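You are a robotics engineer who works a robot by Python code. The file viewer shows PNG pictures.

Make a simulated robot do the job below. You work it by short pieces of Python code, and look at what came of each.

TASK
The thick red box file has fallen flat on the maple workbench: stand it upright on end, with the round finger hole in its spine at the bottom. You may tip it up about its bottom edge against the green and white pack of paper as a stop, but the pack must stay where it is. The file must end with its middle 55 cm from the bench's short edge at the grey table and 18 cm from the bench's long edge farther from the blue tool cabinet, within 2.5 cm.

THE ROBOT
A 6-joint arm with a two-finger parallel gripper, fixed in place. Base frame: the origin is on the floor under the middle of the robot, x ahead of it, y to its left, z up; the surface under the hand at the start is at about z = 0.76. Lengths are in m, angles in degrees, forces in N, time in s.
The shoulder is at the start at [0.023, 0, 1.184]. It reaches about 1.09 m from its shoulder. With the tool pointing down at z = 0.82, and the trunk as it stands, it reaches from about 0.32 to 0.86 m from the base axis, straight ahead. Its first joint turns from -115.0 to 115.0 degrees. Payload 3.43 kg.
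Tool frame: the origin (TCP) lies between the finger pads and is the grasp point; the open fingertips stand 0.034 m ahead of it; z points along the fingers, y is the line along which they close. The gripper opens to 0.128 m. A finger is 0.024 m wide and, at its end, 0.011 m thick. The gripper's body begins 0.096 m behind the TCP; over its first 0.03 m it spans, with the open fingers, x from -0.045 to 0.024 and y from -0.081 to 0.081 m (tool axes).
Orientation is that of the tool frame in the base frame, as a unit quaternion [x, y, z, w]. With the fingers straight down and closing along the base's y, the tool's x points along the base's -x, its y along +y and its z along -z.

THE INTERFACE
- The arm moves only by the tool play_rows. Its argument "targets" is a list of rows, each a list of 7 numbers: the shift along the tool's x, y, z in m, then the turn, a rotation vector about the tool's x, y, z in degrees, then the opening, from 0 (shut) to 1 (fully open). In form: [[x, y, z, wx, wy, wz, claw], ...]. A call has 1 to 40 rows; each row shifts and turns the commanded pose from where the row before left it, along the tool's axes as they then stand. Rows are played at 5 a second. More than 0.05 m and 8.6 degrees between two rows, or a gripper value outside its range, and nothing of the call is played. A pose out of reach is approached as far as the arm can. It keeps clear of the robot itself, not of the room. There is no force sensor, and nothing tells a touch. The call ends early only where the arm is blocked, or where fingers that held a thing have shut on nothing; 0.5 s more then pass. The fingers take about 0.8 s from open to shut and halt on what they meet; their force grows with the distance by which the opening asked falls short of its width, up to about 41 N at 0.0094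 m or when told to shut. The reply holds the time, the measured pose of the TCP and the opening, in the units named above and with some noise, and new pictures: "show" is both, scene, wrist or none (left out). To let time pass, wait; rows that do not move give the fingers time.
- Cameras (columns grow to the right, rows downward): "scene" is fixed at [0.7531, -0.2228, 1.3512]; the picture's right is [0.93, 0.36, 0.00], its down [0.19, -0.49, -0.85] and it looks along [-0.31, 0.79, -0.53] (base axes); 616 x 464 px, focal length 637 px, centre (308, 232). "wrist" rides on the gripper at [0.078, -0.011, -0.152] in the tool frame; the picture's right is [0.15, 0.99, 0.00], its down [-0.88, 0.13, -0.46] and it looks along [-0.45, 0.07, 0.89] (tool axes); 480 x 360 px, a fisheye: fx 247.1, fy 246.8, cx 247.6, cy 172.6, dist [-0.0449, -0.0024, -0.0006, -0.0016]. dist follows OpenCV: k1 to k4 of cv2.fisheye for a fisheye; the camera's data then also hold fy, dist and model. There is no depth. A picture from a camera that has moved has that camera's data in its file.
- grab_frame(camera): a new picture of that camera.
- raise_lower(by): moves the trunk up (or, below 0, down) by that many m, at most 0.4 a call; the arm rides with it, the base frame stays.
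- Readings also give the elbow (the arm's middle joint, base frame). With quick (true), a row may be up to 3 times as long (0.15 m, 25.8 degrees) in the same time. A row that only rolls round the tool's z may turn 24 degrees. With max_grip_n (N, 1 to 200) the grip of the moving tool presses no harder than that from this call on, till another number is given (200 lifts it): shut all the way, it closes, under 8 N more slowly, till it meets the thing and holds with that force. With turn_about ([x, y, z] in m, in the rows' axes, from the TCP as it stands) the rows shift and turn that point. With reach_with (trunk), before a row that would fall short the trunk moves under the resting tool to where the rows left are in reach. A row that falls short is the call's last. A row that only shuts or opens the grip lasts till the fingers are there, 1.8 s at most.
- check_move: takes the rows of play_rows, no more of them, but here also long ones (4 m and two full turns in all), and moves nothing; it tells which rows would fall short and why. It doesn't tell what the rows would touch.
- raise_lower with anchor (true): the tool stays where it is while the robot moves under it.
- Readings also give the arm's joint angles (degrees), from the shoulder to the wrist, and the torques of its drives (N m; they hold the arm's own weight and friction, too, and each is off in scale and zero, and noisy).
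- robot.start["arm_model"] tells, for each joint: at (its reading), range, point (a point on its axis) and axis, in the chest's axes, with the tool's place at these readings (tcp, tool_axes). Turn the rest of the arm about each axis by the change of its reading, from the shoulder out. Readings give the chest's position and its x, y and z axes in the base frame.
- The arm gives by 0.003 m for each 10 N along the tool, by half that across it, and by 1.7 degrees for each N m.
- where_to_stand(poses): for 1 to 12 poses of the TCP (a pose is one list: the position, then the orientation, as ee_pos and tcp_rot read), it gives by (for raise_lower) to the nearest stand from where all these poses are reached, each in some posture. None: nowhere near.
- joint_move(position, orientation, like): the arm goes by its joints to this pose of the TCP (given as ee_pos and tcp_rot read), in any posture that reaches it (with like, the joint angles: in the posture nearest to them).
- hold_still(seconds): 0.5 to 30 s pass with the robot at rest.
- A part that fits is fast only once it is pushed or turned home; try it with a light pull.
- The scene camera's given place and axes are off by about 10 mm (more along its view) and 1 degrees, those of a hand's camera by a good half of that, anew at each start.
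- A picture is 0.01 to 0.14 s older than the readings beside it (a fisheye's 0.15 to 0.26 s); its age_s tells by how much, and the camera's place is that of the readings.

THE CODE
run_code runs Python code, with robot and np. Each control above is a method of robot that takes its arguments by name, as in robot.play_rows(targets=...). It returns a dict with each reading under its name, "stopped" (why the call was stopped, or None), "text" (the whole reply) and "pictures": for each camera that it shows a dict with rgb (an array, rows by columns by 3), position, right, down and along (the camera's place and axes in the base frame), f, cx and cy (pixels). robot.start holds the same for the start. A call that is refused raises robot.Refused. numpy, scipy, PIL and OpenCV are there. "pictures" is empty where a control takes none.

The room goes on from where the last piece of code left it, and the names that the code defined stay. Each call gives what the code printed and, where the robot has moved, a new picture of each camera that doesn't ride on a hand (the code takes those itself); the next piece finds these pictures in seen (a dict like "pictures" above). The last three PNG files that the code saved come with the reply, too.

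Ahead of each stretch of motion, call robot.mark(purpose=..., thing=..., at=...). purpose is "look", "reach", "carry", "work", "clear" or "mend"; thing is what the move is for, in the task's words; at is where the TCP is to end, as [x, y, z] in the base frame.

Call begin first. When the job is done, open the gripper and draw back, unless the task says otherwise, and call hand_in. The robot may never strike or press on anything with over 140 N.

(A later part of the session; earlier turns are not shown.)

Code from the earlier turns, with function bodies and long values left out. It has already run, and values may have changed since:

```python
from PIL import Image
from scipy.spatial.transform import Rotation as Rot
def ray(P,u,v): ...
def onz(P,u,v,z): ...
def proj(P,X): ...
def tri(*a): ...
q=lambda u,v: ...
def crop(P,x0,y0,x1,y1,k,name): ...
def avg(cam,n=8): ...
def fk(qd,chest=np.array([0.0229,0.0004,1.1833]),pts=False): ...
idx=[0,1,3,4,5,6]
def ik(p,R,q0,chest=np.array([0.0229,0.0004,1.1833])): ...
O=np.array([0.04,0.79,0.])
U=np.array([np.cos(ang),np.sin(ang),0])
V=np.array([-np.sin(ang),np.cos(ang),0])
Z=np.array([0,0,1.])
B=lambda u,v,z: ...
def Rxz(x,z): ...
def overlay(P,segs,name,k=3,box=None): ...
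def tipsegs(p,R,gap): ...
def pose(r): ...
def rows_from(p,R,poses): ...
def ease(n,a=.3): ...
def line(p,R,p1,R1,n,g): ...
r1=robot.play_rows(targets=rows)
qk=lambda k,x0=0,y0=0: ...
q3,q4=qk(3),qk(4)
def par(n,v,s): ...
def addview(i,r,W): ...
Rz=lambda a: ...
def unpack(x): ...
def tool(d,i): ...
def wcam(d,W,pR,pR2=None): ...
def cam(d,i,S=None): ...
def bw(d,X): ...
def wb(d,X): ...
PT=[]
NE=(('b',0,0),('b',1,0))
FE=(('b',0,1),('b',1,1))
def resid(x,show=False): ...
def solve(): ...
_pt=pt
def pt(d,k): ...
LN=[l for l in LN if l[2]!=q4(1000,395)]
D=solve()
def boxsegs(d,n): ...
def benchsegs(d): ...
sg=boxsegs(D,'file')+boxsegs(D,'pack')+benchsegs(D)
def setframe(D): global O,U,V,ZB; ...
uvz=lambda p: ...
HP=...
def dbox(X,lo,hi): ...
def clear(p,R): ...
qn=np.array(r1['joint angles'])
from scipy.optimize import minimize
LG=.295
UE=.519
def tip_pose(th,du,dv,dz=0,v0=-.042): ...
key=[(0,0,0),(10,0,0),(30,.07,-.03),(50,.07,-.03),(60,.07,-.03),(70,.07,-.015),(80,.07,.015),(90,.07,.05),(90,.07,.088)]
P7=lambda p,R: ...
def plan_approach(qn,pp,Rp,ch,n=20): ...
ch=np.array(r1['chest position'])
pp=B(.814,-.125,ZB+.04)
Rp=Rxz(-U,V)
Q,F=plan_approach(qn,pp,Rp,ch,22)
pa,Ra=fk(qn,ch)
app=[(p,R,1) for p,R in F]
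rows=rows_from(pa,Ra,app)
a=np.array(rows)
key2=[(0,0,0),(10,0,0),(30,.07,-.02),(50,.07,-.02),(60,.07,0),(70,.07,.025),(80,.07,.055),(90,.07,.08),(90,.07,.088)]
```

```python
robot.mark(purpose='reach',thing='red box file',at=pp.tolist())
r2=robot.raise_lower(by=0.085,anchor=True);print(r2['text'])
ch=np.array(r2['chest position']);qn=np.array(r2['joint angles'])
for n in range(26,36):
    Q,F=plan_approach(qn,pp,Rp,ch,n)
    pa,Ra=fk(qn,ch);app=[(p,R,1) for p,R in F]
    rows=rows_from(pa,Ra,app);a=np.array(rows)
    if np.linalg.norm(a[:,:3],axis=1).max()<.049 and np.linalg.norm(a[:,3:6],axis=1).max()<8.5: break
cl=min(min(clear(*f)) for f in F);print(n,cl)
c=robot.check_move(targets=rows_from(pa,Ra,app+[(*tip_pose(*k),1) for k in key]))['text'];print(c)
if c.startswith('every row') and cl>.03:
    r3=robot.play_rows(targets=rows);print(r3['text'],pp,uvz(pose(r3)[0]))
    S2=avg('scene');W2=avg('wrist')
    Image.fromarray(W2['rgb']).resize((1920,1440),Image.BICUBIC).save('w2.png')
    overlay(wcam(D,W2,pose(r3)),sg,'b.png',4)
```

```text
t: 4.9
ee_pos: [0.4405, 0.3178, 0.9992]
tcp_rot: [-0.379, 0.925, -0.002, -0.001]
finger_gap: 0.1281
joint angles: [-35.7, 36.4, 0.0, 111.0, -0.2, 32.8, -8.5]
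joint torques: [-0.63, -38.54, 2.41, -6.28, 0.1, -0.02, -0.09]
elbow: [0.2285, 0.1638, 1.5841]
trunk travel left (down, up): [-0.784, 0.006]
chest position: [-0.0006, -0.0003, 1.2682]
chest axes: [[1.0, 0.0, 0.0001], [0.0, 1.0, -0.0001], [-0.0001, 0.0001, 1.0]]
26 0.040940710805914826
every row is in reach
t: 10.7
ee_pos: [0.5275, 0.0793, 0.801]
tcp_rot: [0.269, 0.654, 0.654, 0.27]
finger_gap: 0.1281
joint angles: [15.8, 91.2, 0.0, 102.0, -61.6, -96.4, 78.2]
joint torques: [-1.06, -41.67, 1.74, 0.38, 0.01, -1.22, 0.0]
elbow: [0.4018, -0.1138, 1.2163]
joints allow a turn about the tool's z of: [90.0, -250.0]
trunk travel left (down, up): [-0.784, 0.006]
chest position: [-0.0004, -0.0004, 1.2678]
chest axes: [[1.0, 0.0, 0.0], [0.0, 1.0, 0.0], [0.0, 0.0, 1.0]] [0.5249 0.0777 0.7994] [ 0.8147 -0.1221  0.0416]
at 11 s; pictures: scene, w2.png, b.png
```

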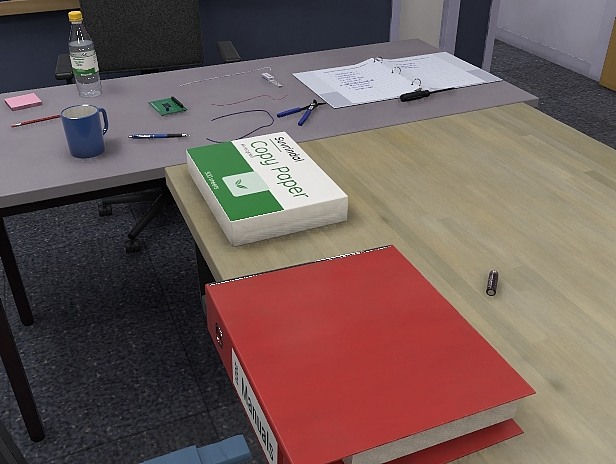

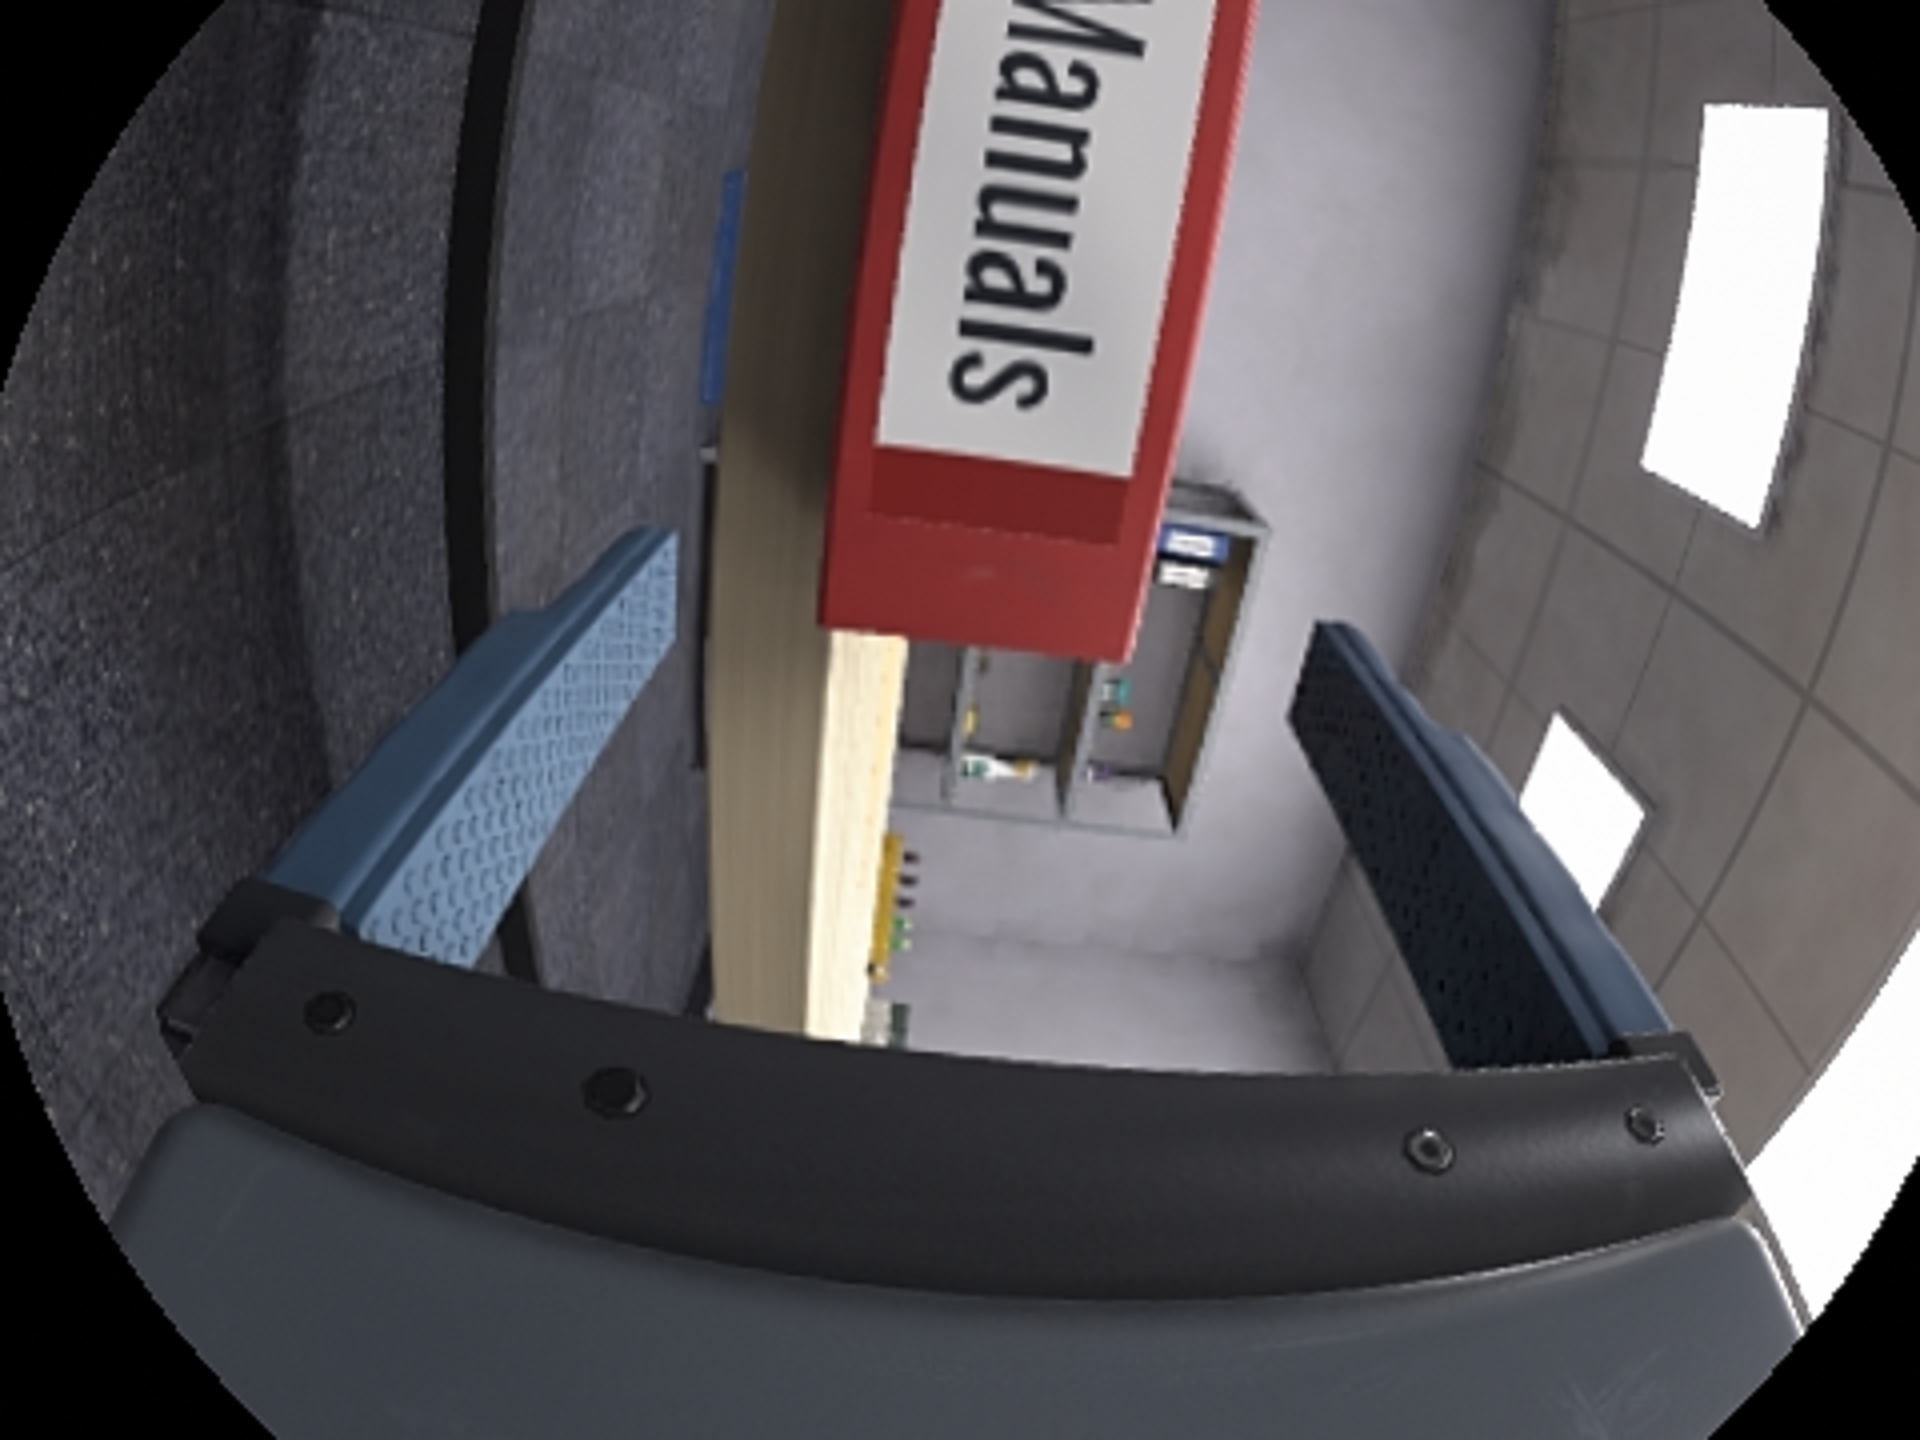

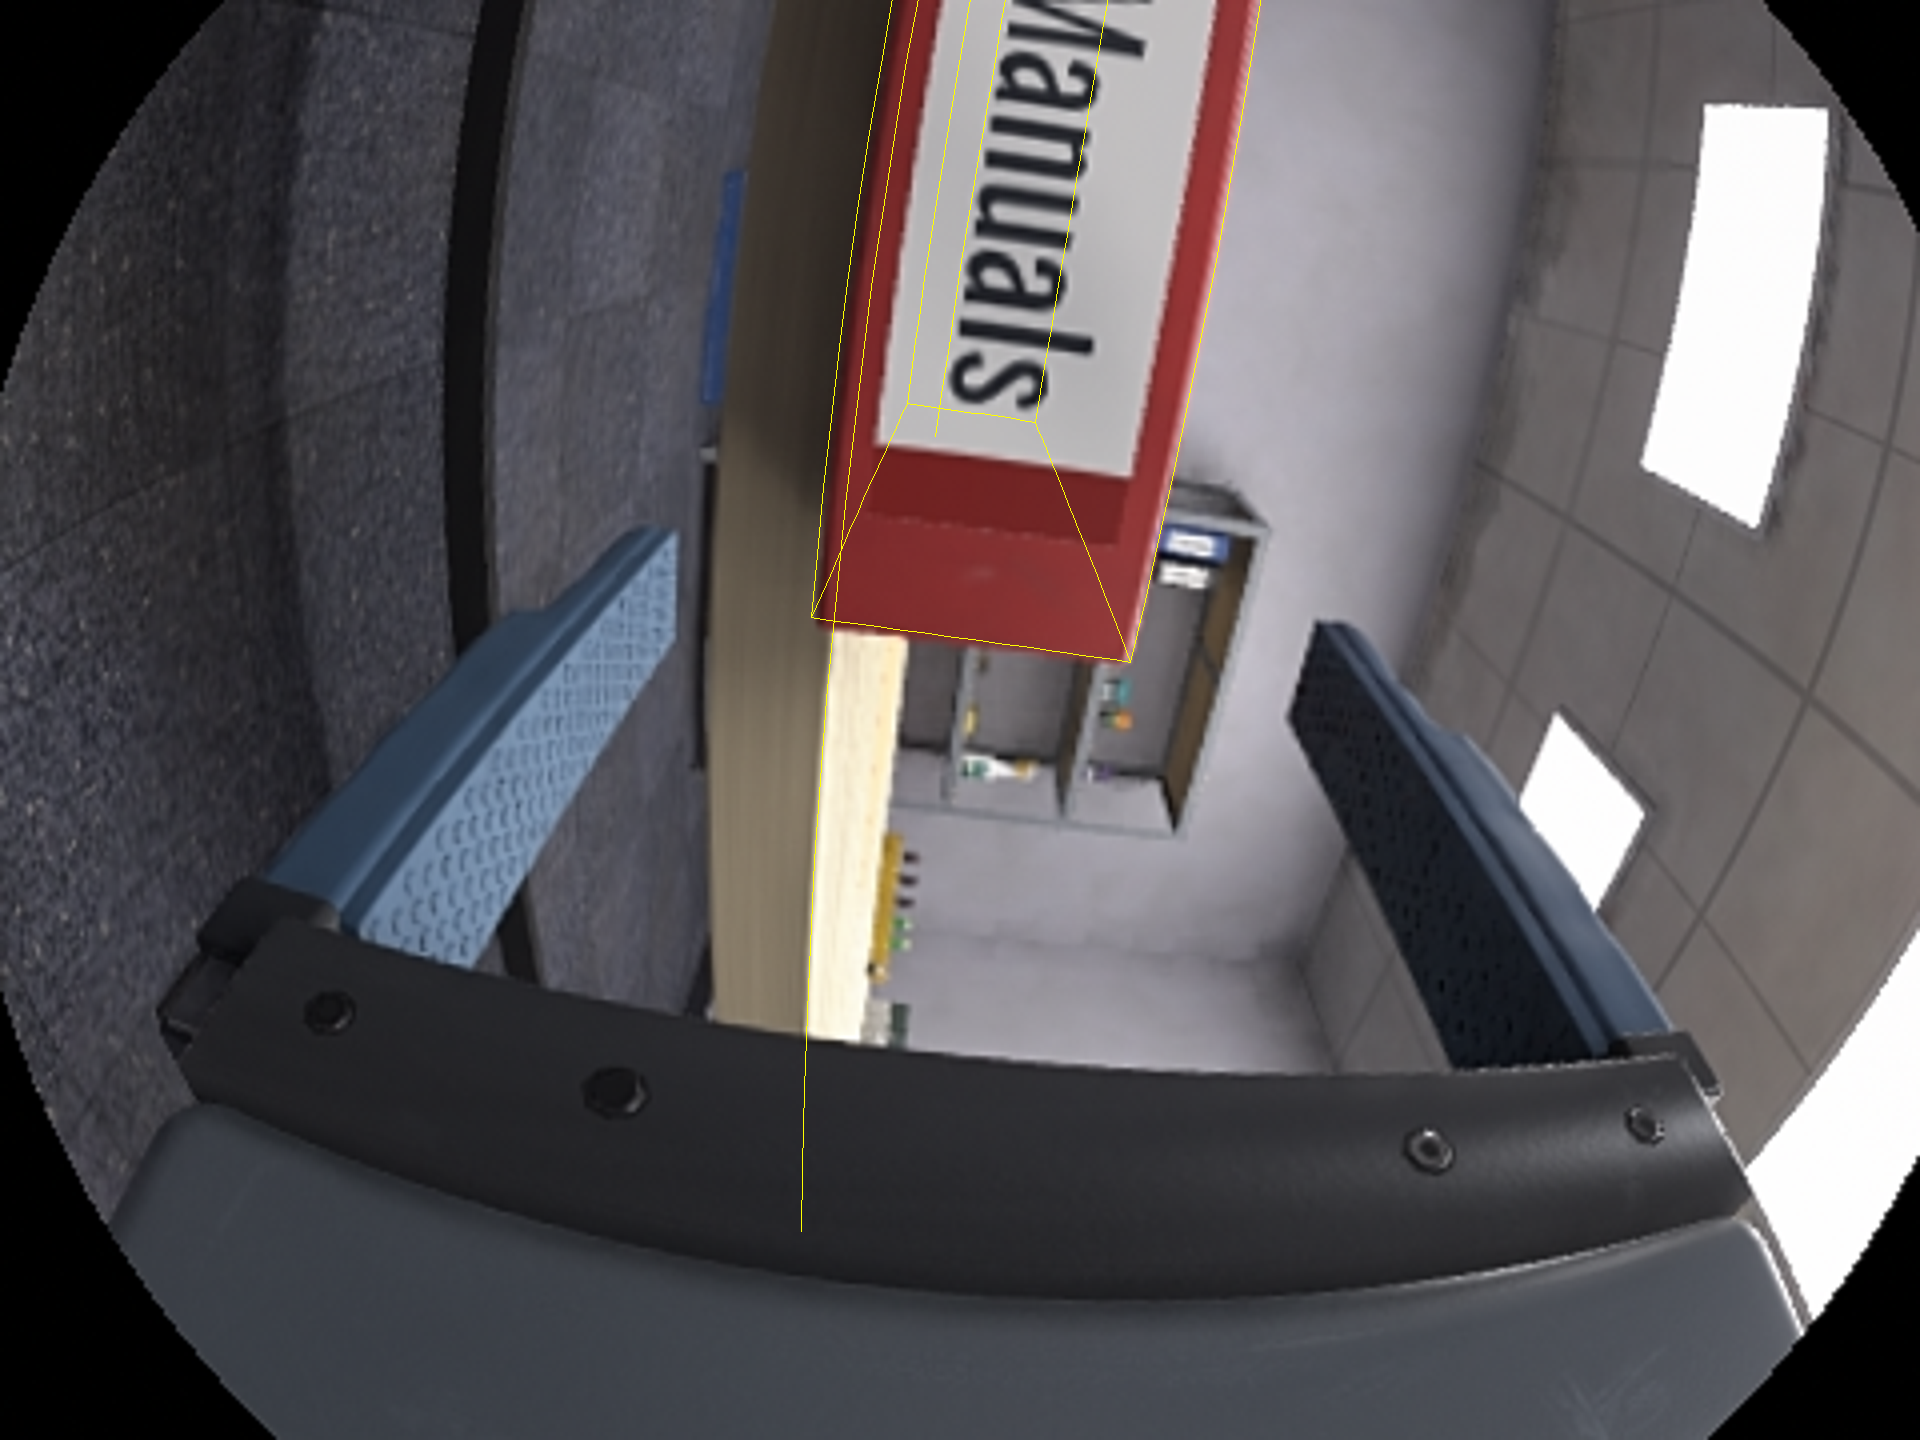

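```python
addview(2,r3,W2);par('sp',0.002,.002)
def pt(d,k):
    if k[0]=='file':
        a=d['file'];return bw(d,Rz(a[2])@np.array([k[1]*a[3],k[2]*a[4]+k[3]*d['sp'][0],k[3]*(a[6] if k[2] else a[5])])+[a[0],a[1],0])
    return _pt(d,k)
PT+=[(2,('file',1,0,0),q4(818,624),.7),(2,('file',1,0,1),q4(1131,664),.7)]
LN+=[(2,(('file',0,0,0),('file',1,0,0)),q4(896,4)),(2,(('file',0,0,1),('file',1,0,1)),q4(1260,4)),(2,NE,q4(831,640)),(2,NE,q4(806,1030)),(2,FE,q4(907,645)),(2,FE,q4(888,820))]
D=solve();setframe(D)
print(uvz(tool(D,2)[0]),uvz(pose(r3)[0]),np.degrees(Rot.from_matrix(Rxz(-U,V).T@pose(r3)[1]).as_rotvec()),np.degrees(Rot.from_matrix(Rxz(-U,V).T@tool(D,2)[1]).as_rotvec()))
f3=fk(r3['joint angles'],np.array(r3['chest position']));print(uvz(f3[0]),np.degrees(Rot.from_matrix(Rxz(-U,V).T@f3[1]).as_rotvec()))
print('blue',uvz(onz(cam(D,2),*q4(724,175),.1)),uvz(onz(cam(D,2),*q4(702,400),.1)))
print('battery',uvz(onz(cam(D,'s'),*q3(1473,880),.767)),uvz(onz(cam(D,'s'),*q3(1483,818),.767)))
```

```text
s ('pack', 1, 1, 0) [0.2757 1.106 ]
2 ('file', 1, 0, 0) [-0.9932  0.1049]
st [-0.0029 -0.0092 -0.0019] +- [0.0028 0.0031 0.0033]
sr [-0.0131  0.0008  0.0131] +- [0.0018 0.0025 0.0027]
wt [-0.0021  0.0017  0.0065] +- [0.0011 0.0008 0.0018]
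wr [ 0.0001 -0.0028  0.0003] +- [0.003  0.0041 0.0027]
sf [-0.0017] +- [0.0037]
wf [-0.0003] +- [0.0029]
bench [ 0.0379  0.7422 -0.7881  0.7602  0.9059] +- [0.0018 0.0019 0.0031 0.001  0.0048]
pack [0.0385 0.04   0.0026 0.2976 0.2105 0.0509 0.0926] +- [0.0012 0.0009 0.0026 0.0012 0.0011 0.0009 0.0009]
file [ 0.5188 -0.0514  0.0039  0.3175  0.2838  0.0783  0.0648] +- [0.002  0.0009 0.0023 0.0012 0.0015 0.0008 0.0011]
tip [0.0115 0.0649 0.0337 0.009 ] +- [0.0003 0.0005 0.0009 0.0012]
n0 [ 0.0002  0.0001 -0.0001 -0.0033  0.0021  0.0006] +- [0.0009 0.0009 0.0008 0.0034 0.0035 0.0028]
n1 [-0.0002 -0.0002  0.0003  0.0042 -0.0003  0.0002] +- [0.0009 0.0008 0.0008 0.0032 0.0032 0.0026]
f1 [0.021  0.9405 0.7392] +- [0.0031 0.0049 0.0038]
f2 [0.1928 1.0888 0.7421] +- [0.0027 0.0059 0.0035]
f3 [0.1205 1.117  0.7425] +- [0.0031 0.0068 0.0039]
f4 [0.2778 0.2454 0.1771] +- [0.004  0.0043 0.0138]
f5 [-0.0223  0.9383  0.7414] +- [0.0035 0.0052 0.0043]
n2 [ 0.      0.0001 -0.0002 -0.0008 -0.0011  0.0004] +- [0.001  0.0009 0.0009 0.0032 0.003  0.0039]
sp [0.0033] +- [0.0007]
[ 0.8152 -0.1202  0.0406] [ 0.8153 -0.1203  0.0408] [-0.0311  0.3627 -0.0748] [-0.0394  0.3858 -0.1519]
[ 0.8147 -0.1218  0.0398] [-0.045   0.3078 -0.2026]
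blue [ 0.6503  2.2097 -0.6602] [ 1.2563  2.2335 -0.6602]
battery [0.6135 0.3515 0.0068] [0.573  0.3876 0.0068]
at 11 s; pictures: none, as the robot has not moved
```

```python
LG=.295;UE=.519;HT=.039;V0=-.040
def tip_pose(th,du,dv,dz=0):
    t=np.radians(th);l=np.cos(t)*U+np.sin(t)*Z;n=-np.sin(t)*U+np.cos(t)*Z;w=np.radians(1.3)
    return B(UE+du,V0+dv,ZB+dz)+LG*l+HT*n,Rxz(-l,np.cos(w)*V-np.sin(w)*n)
pg,Rg=tip_pose(0,0,0);pc,Rc=pose(r3)
ps=line(pc,Rc,pg,Rg,7,1);ps=[(p,R,g) for (p,R,_),g in zip(ps,[1,1,1,1,.95,.88,.8])]
rows=rows_from(pc,Rc,ps)+[[0,0,0,0,0,0,0]]
robot.mark(purpose='reach',thing='red box file',at=pg.tolist())
r4=robot.play_rows(targets=rows);print(r4['text'],uvz(pose(r4)[0]),np.degrees(Rot.from_matrix(Rg.T@pose(r4)[1]).as_rotvec()))
W3=avg('wrist');sg=boxsegs(D,'file')+boxsegs(D,'pack')+benchsegs(D)
overlay(wcam(D,W3,pose(r4)),sg,'b.png',3)
```

```text
t: 13.2
ee_pos: [0.5816, 0.1375, 0.7993]
tcp_rot: [0.274, 0.661, 0.645, 0.268]
finger_gap: 0.0778
joint angles: [5.6, 90.1, 0.0, 97.4, -50.5, -93.4, 84.2]
joint torques: [0.48, -36.77, 2.04, -2.66, -0.73, -2.81, 0.12]
elbow: [0.4194, -0.0432, 1.2269]
joints allow a turn about the tool's z of: [80.0, -250.0]
trunk travel left (down, up): [-0.784, 0.006]
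chest position: [-0.0003, -0.0004, 1.2678]
chest axes: [[1.0, 0.0, 0.0], [0.0, 1.0, 0.0], [0.0, 0.0, 1.0]] [ 0.8122 -0.0409  0.0391] [ 0.0839  0.0756 -0.0497]
at 13 s; pictures: scene, b.png
```

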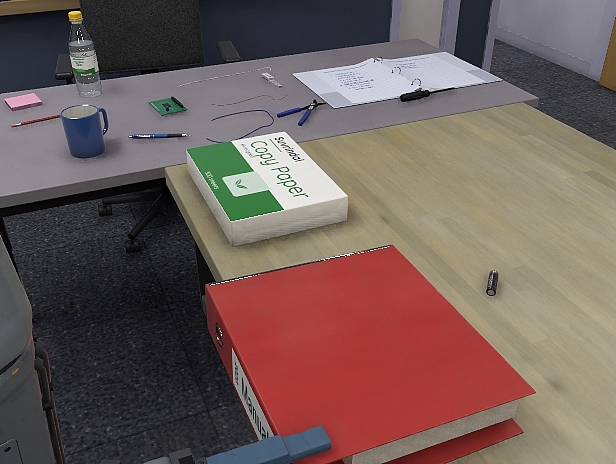

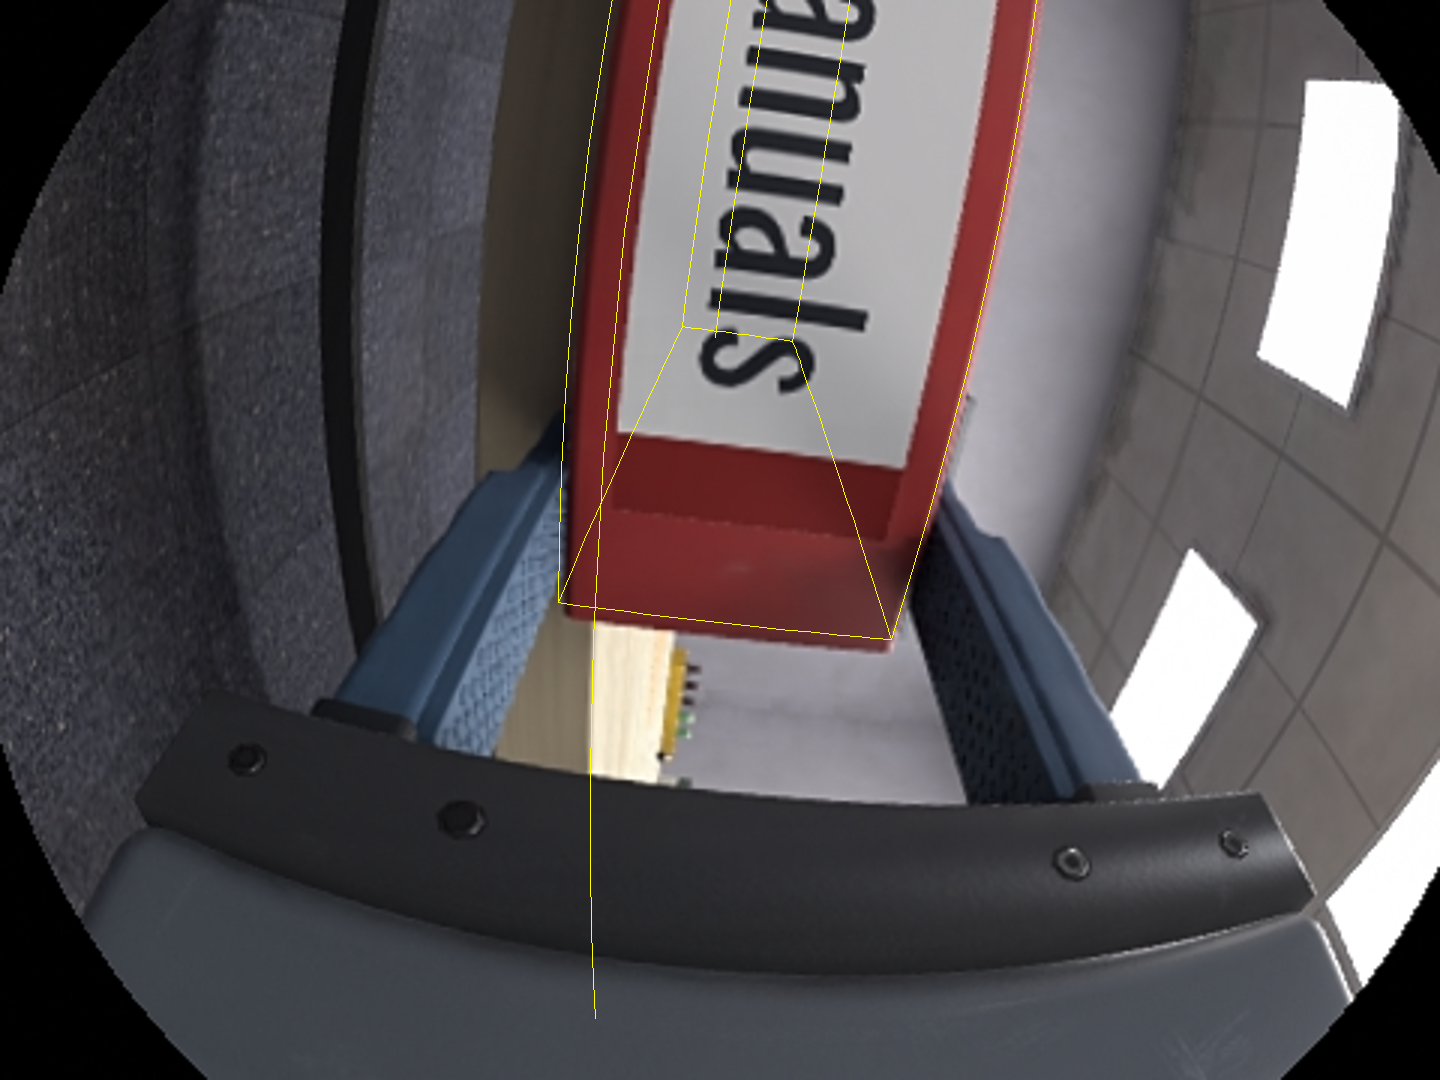

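```python
C3=wcam(D,W3,pose(r4))
for uv in[(566,616),(891,652)]:
    o,d=ray(C3,*q3(*uv));t=(-.049-uvz(o)[1])/(d@V);print(uvz(o+t*d))
LG=.2925;UE=.520;V0=-.0405
sm=lambda x:(lambda y:y*y*(3-2*y))(np.clip(x,0,1))
pc,Rc=tip_pose(0,0,0)
ps=[]
for s in ease(18,.25):
    th=38*s;k=sm((th-2)/36);ps.append((*tip_pose(th,.068*k,-.03*k,.001*min(1,th/5)),0))
rows=rows_from(pc,Rc,ps);print(robot.check_move(targets=rows)['text'])
robot.mark(purpose='carry',thing='red box file',at=ps[-1][0].tolist())
r5=robot.play_rows(targets=rows);pcmd,Rcmd=ps[-1][:2]
print(r5['text'],uvz(pose(r5)[0]),uvz(pcmd),np.degrees(Rot.from_matrix(Rcmd.T@pose(r5)[1]).as_rotvec()))
FS=[(Rc.T@(a-pc),Rc.T@(b-pc)) for a,b in boxsegs(D,'file')]
held=lambda p,R:[(p+R@a,p+R@b) for a,b in FS]
S4=avg('scene');W4=avg('wrist')
overlay(cam(D,'s',S4),held(pcmd,Rcmd)+benchsegs(D),'a.png',3);overlay(wcam(D,W4,pose(r5)),held(*pose(r5)),'b.png',3)
```

```text
[ 0.8406 -0.049   0.0017]
[ 0.8384 -0.049   0.0785]
every row is in reach
t: 17.0
ee_pos: [0.5483, 0.1265, 0.9706]
tcp_rot: [0.05, 0.711, 0.523, 0.466]
finger_gap: 0.0777
joint angles: [7.4, 66.8, 0.0, 123.0, -51.9, -95.0, 44.8]
joint torques: [-0.44, -45.29, 1.01, -2.61, 0.16, -2.55, -0.27]
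elbow: [0.3982, -0.0517, 1.394]
joints allow a turn about the tool's z of: [120.0, -210.0]
trunk travel left (down, up): [-0.784, 0.006]
chest position: [0.0009, 0.0001, 1.2678]
chest axes: [[1.0, -0.0001, -0.0003], [0.0001, 1.0, -0.0001], [0.0003, 0.0001, 1.0]] [ 0.7965 -0.0723  0.2104] [ 0.7945 -0.0705  0.2118] [-0.1647  0.1635  0.3243]
at 17 s; pictures: scene, a.png, b.png
```

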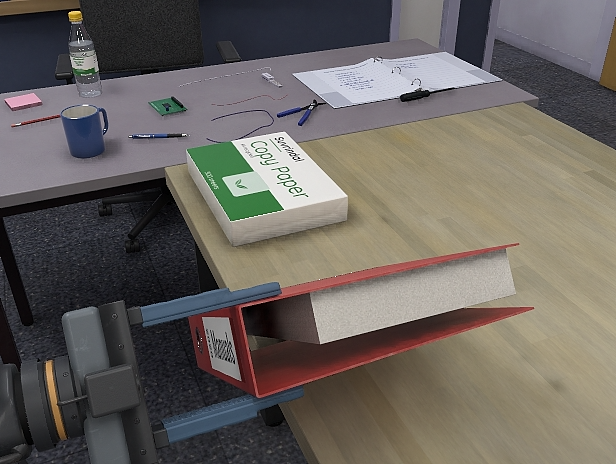

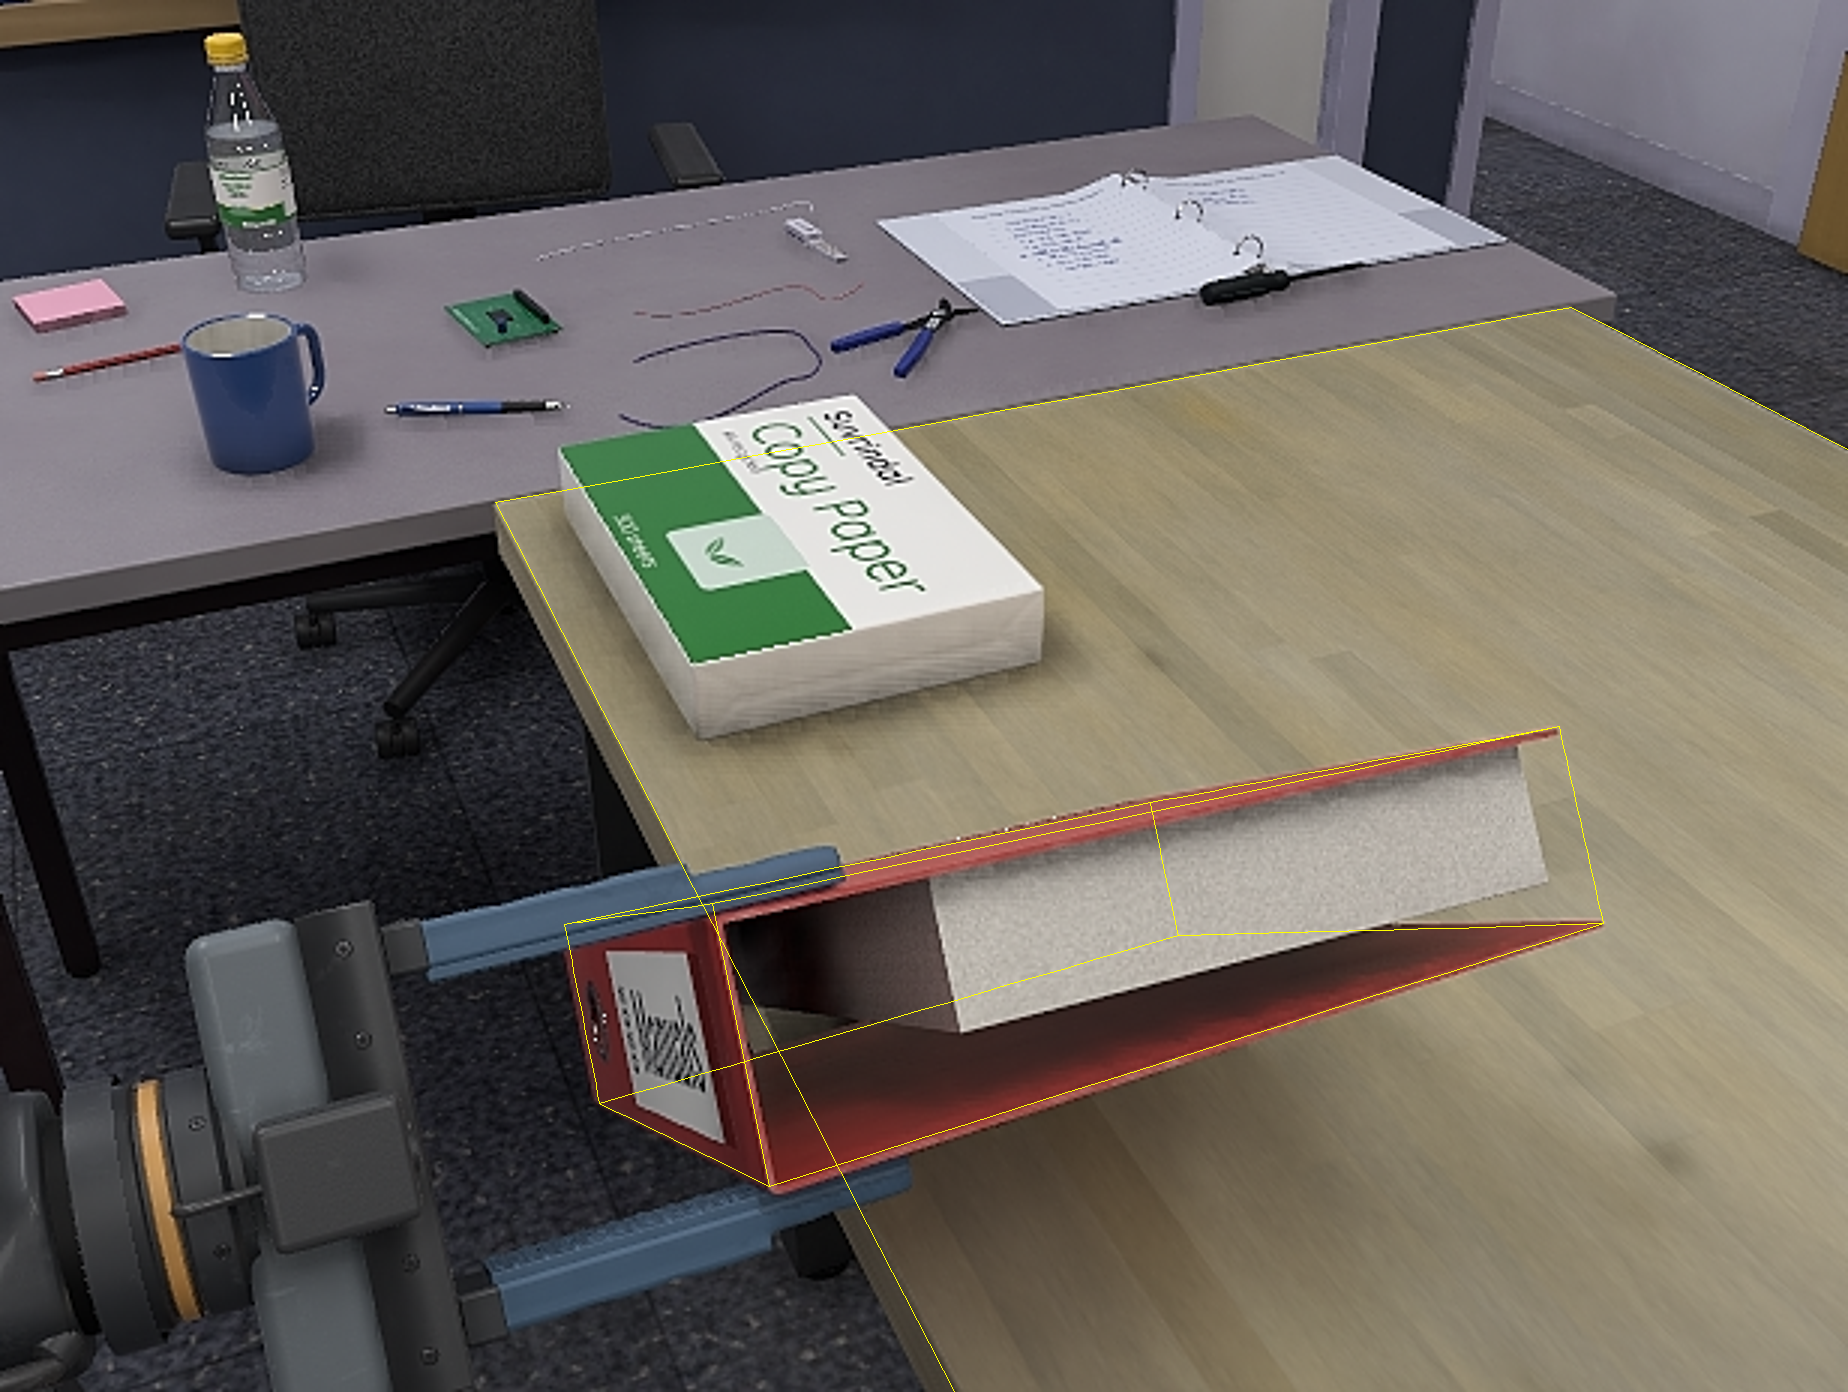

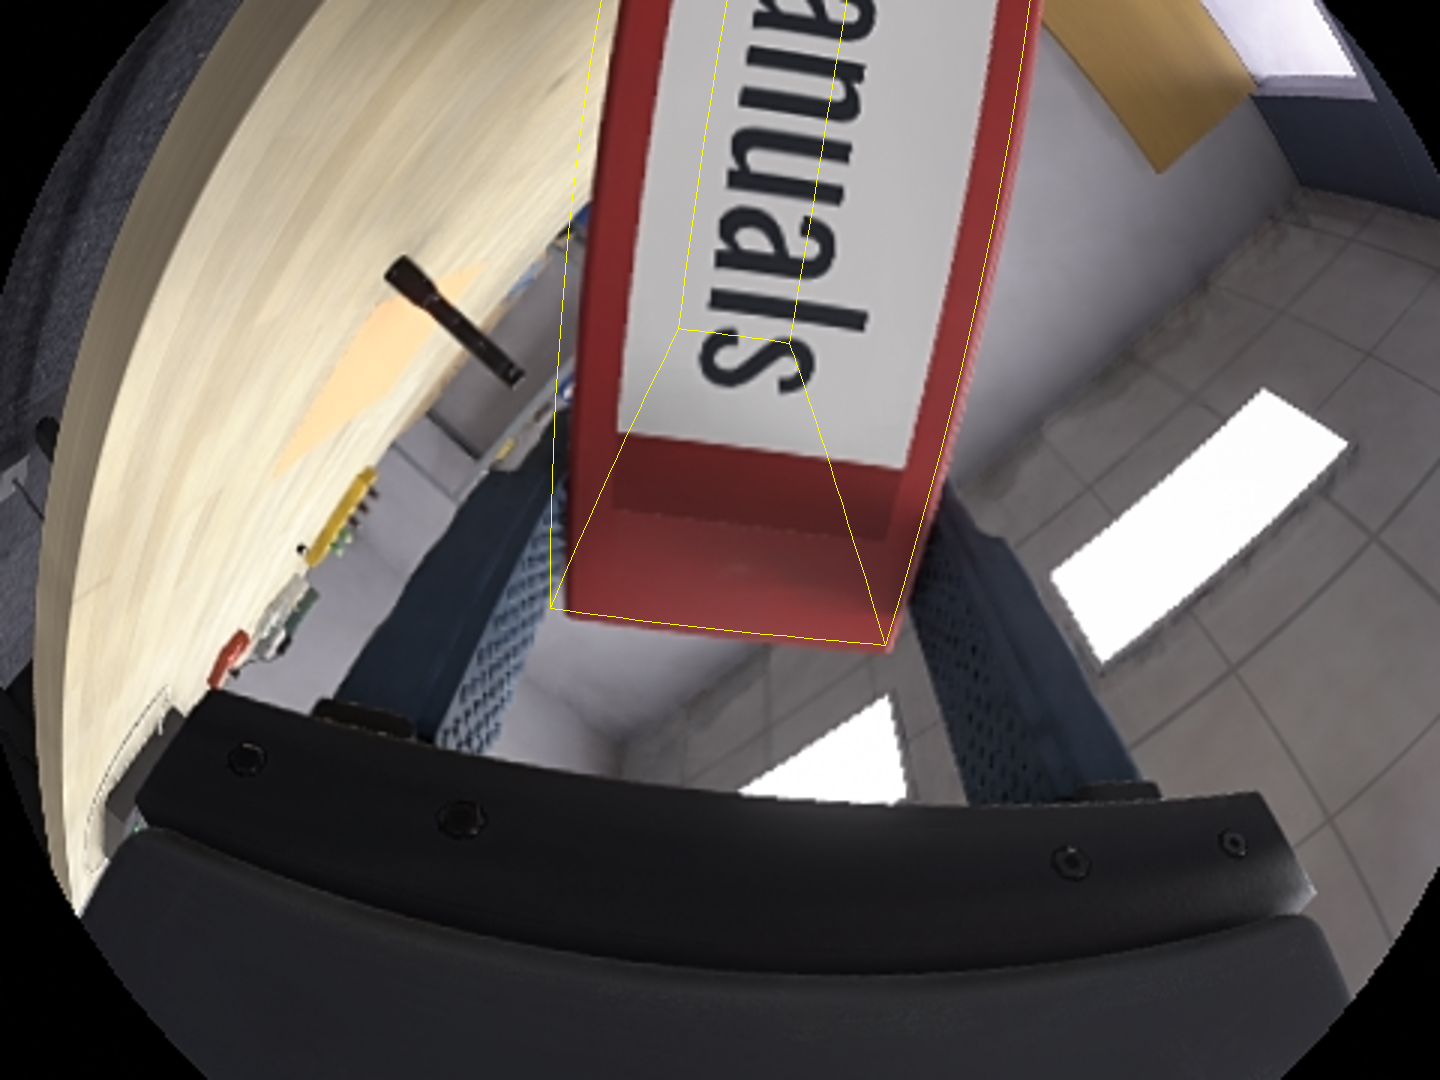

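```python
ps=[]
for s in ease(24,.25):
    th=38+52*(1-(1-s)**1.6);k=max(0,(s-.2)/.8)**1.3
    ps.append((*tip_pose(th,.068-.001*s,-.03+.117*k,.001-.002*sm((s-.8)/.2)),0))
rows=rows_from(pcmd,Rcmd,ps);c=robot.check_move(targets=rows)['text'];print(c)
qq=np.array(r5['joint angles']);QQ=[]
for p,R,_ in ps: qq,e=ik(p,R,qq,ch);QQ.append(qq)
print(np.min(QQ,0),np.max(QQ,0))
if c.startswith('every'):
    robot.mark(purpose='carry',thing='red box file',at=ps[-1][0].tolist())
    r6=robot.play_rows(targets=rows);pcmd,Rcmd=ps[-1][:2]
    print(r6['text'],uvz(pose(r6)[0]),uvz(pcmd),np.degrees(Rot.from_matrix(Rcmd.T@pose(r6)[1]).as_rotvec()))
    S5=avg('scene');W5=avg('wrist')
    overlay(cam(D,'s',S5),held(pcmd,Rcmd)+benchsegs(D),'a.png',3);overlay(wcam(D,W5,pose(r6)),held(*pose(r6)),'b.png',3)
    crop(S5,230,260,520,400,6,'c.png')
```

```text
every row is in reach
[ -37.7933   55.1088    0.      123.3992  -51.1328 -104.4243   -0.8548] [  6.823   66.4459   0.     140.2101  -5.8056 -95.175   43.9915]
t: 21.9
ee_pos: [0.4561, 0.3848, 1.0555]
tcp_rot: [-0.262, 0.655, 0.262, 0.658]
finger_gap: 0.0778
joint angles: [-37.7, 55.1, 0.0, 133.3, -5.8, -98.7, -0.9]
joint torques: [0.31, -32.78, 1.84, -0.88, -0.94, 0.43, 0.11]
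elbow: [0.2905, 0.2232, 1.4767]
joints allow a turn about the tool's z of: [170.0, -170.0]
trunk travel left (down, up): [-0.784, 0.006]
chest position: [0.0001, 0.0007, 1.2678]
chest axes: [[1.0, -0.0001, 0.0002], [0.0001, 1.0, 0.0001], [-0.0002, -0.0001, 1.0]] [0.5483 0.0445 0.2953] [0.548  0.0465 0.2915] [ 0.0337 -0.2258 -0.0902]
at 22 s; pictures: scene, a.png, b.png, c.png
```

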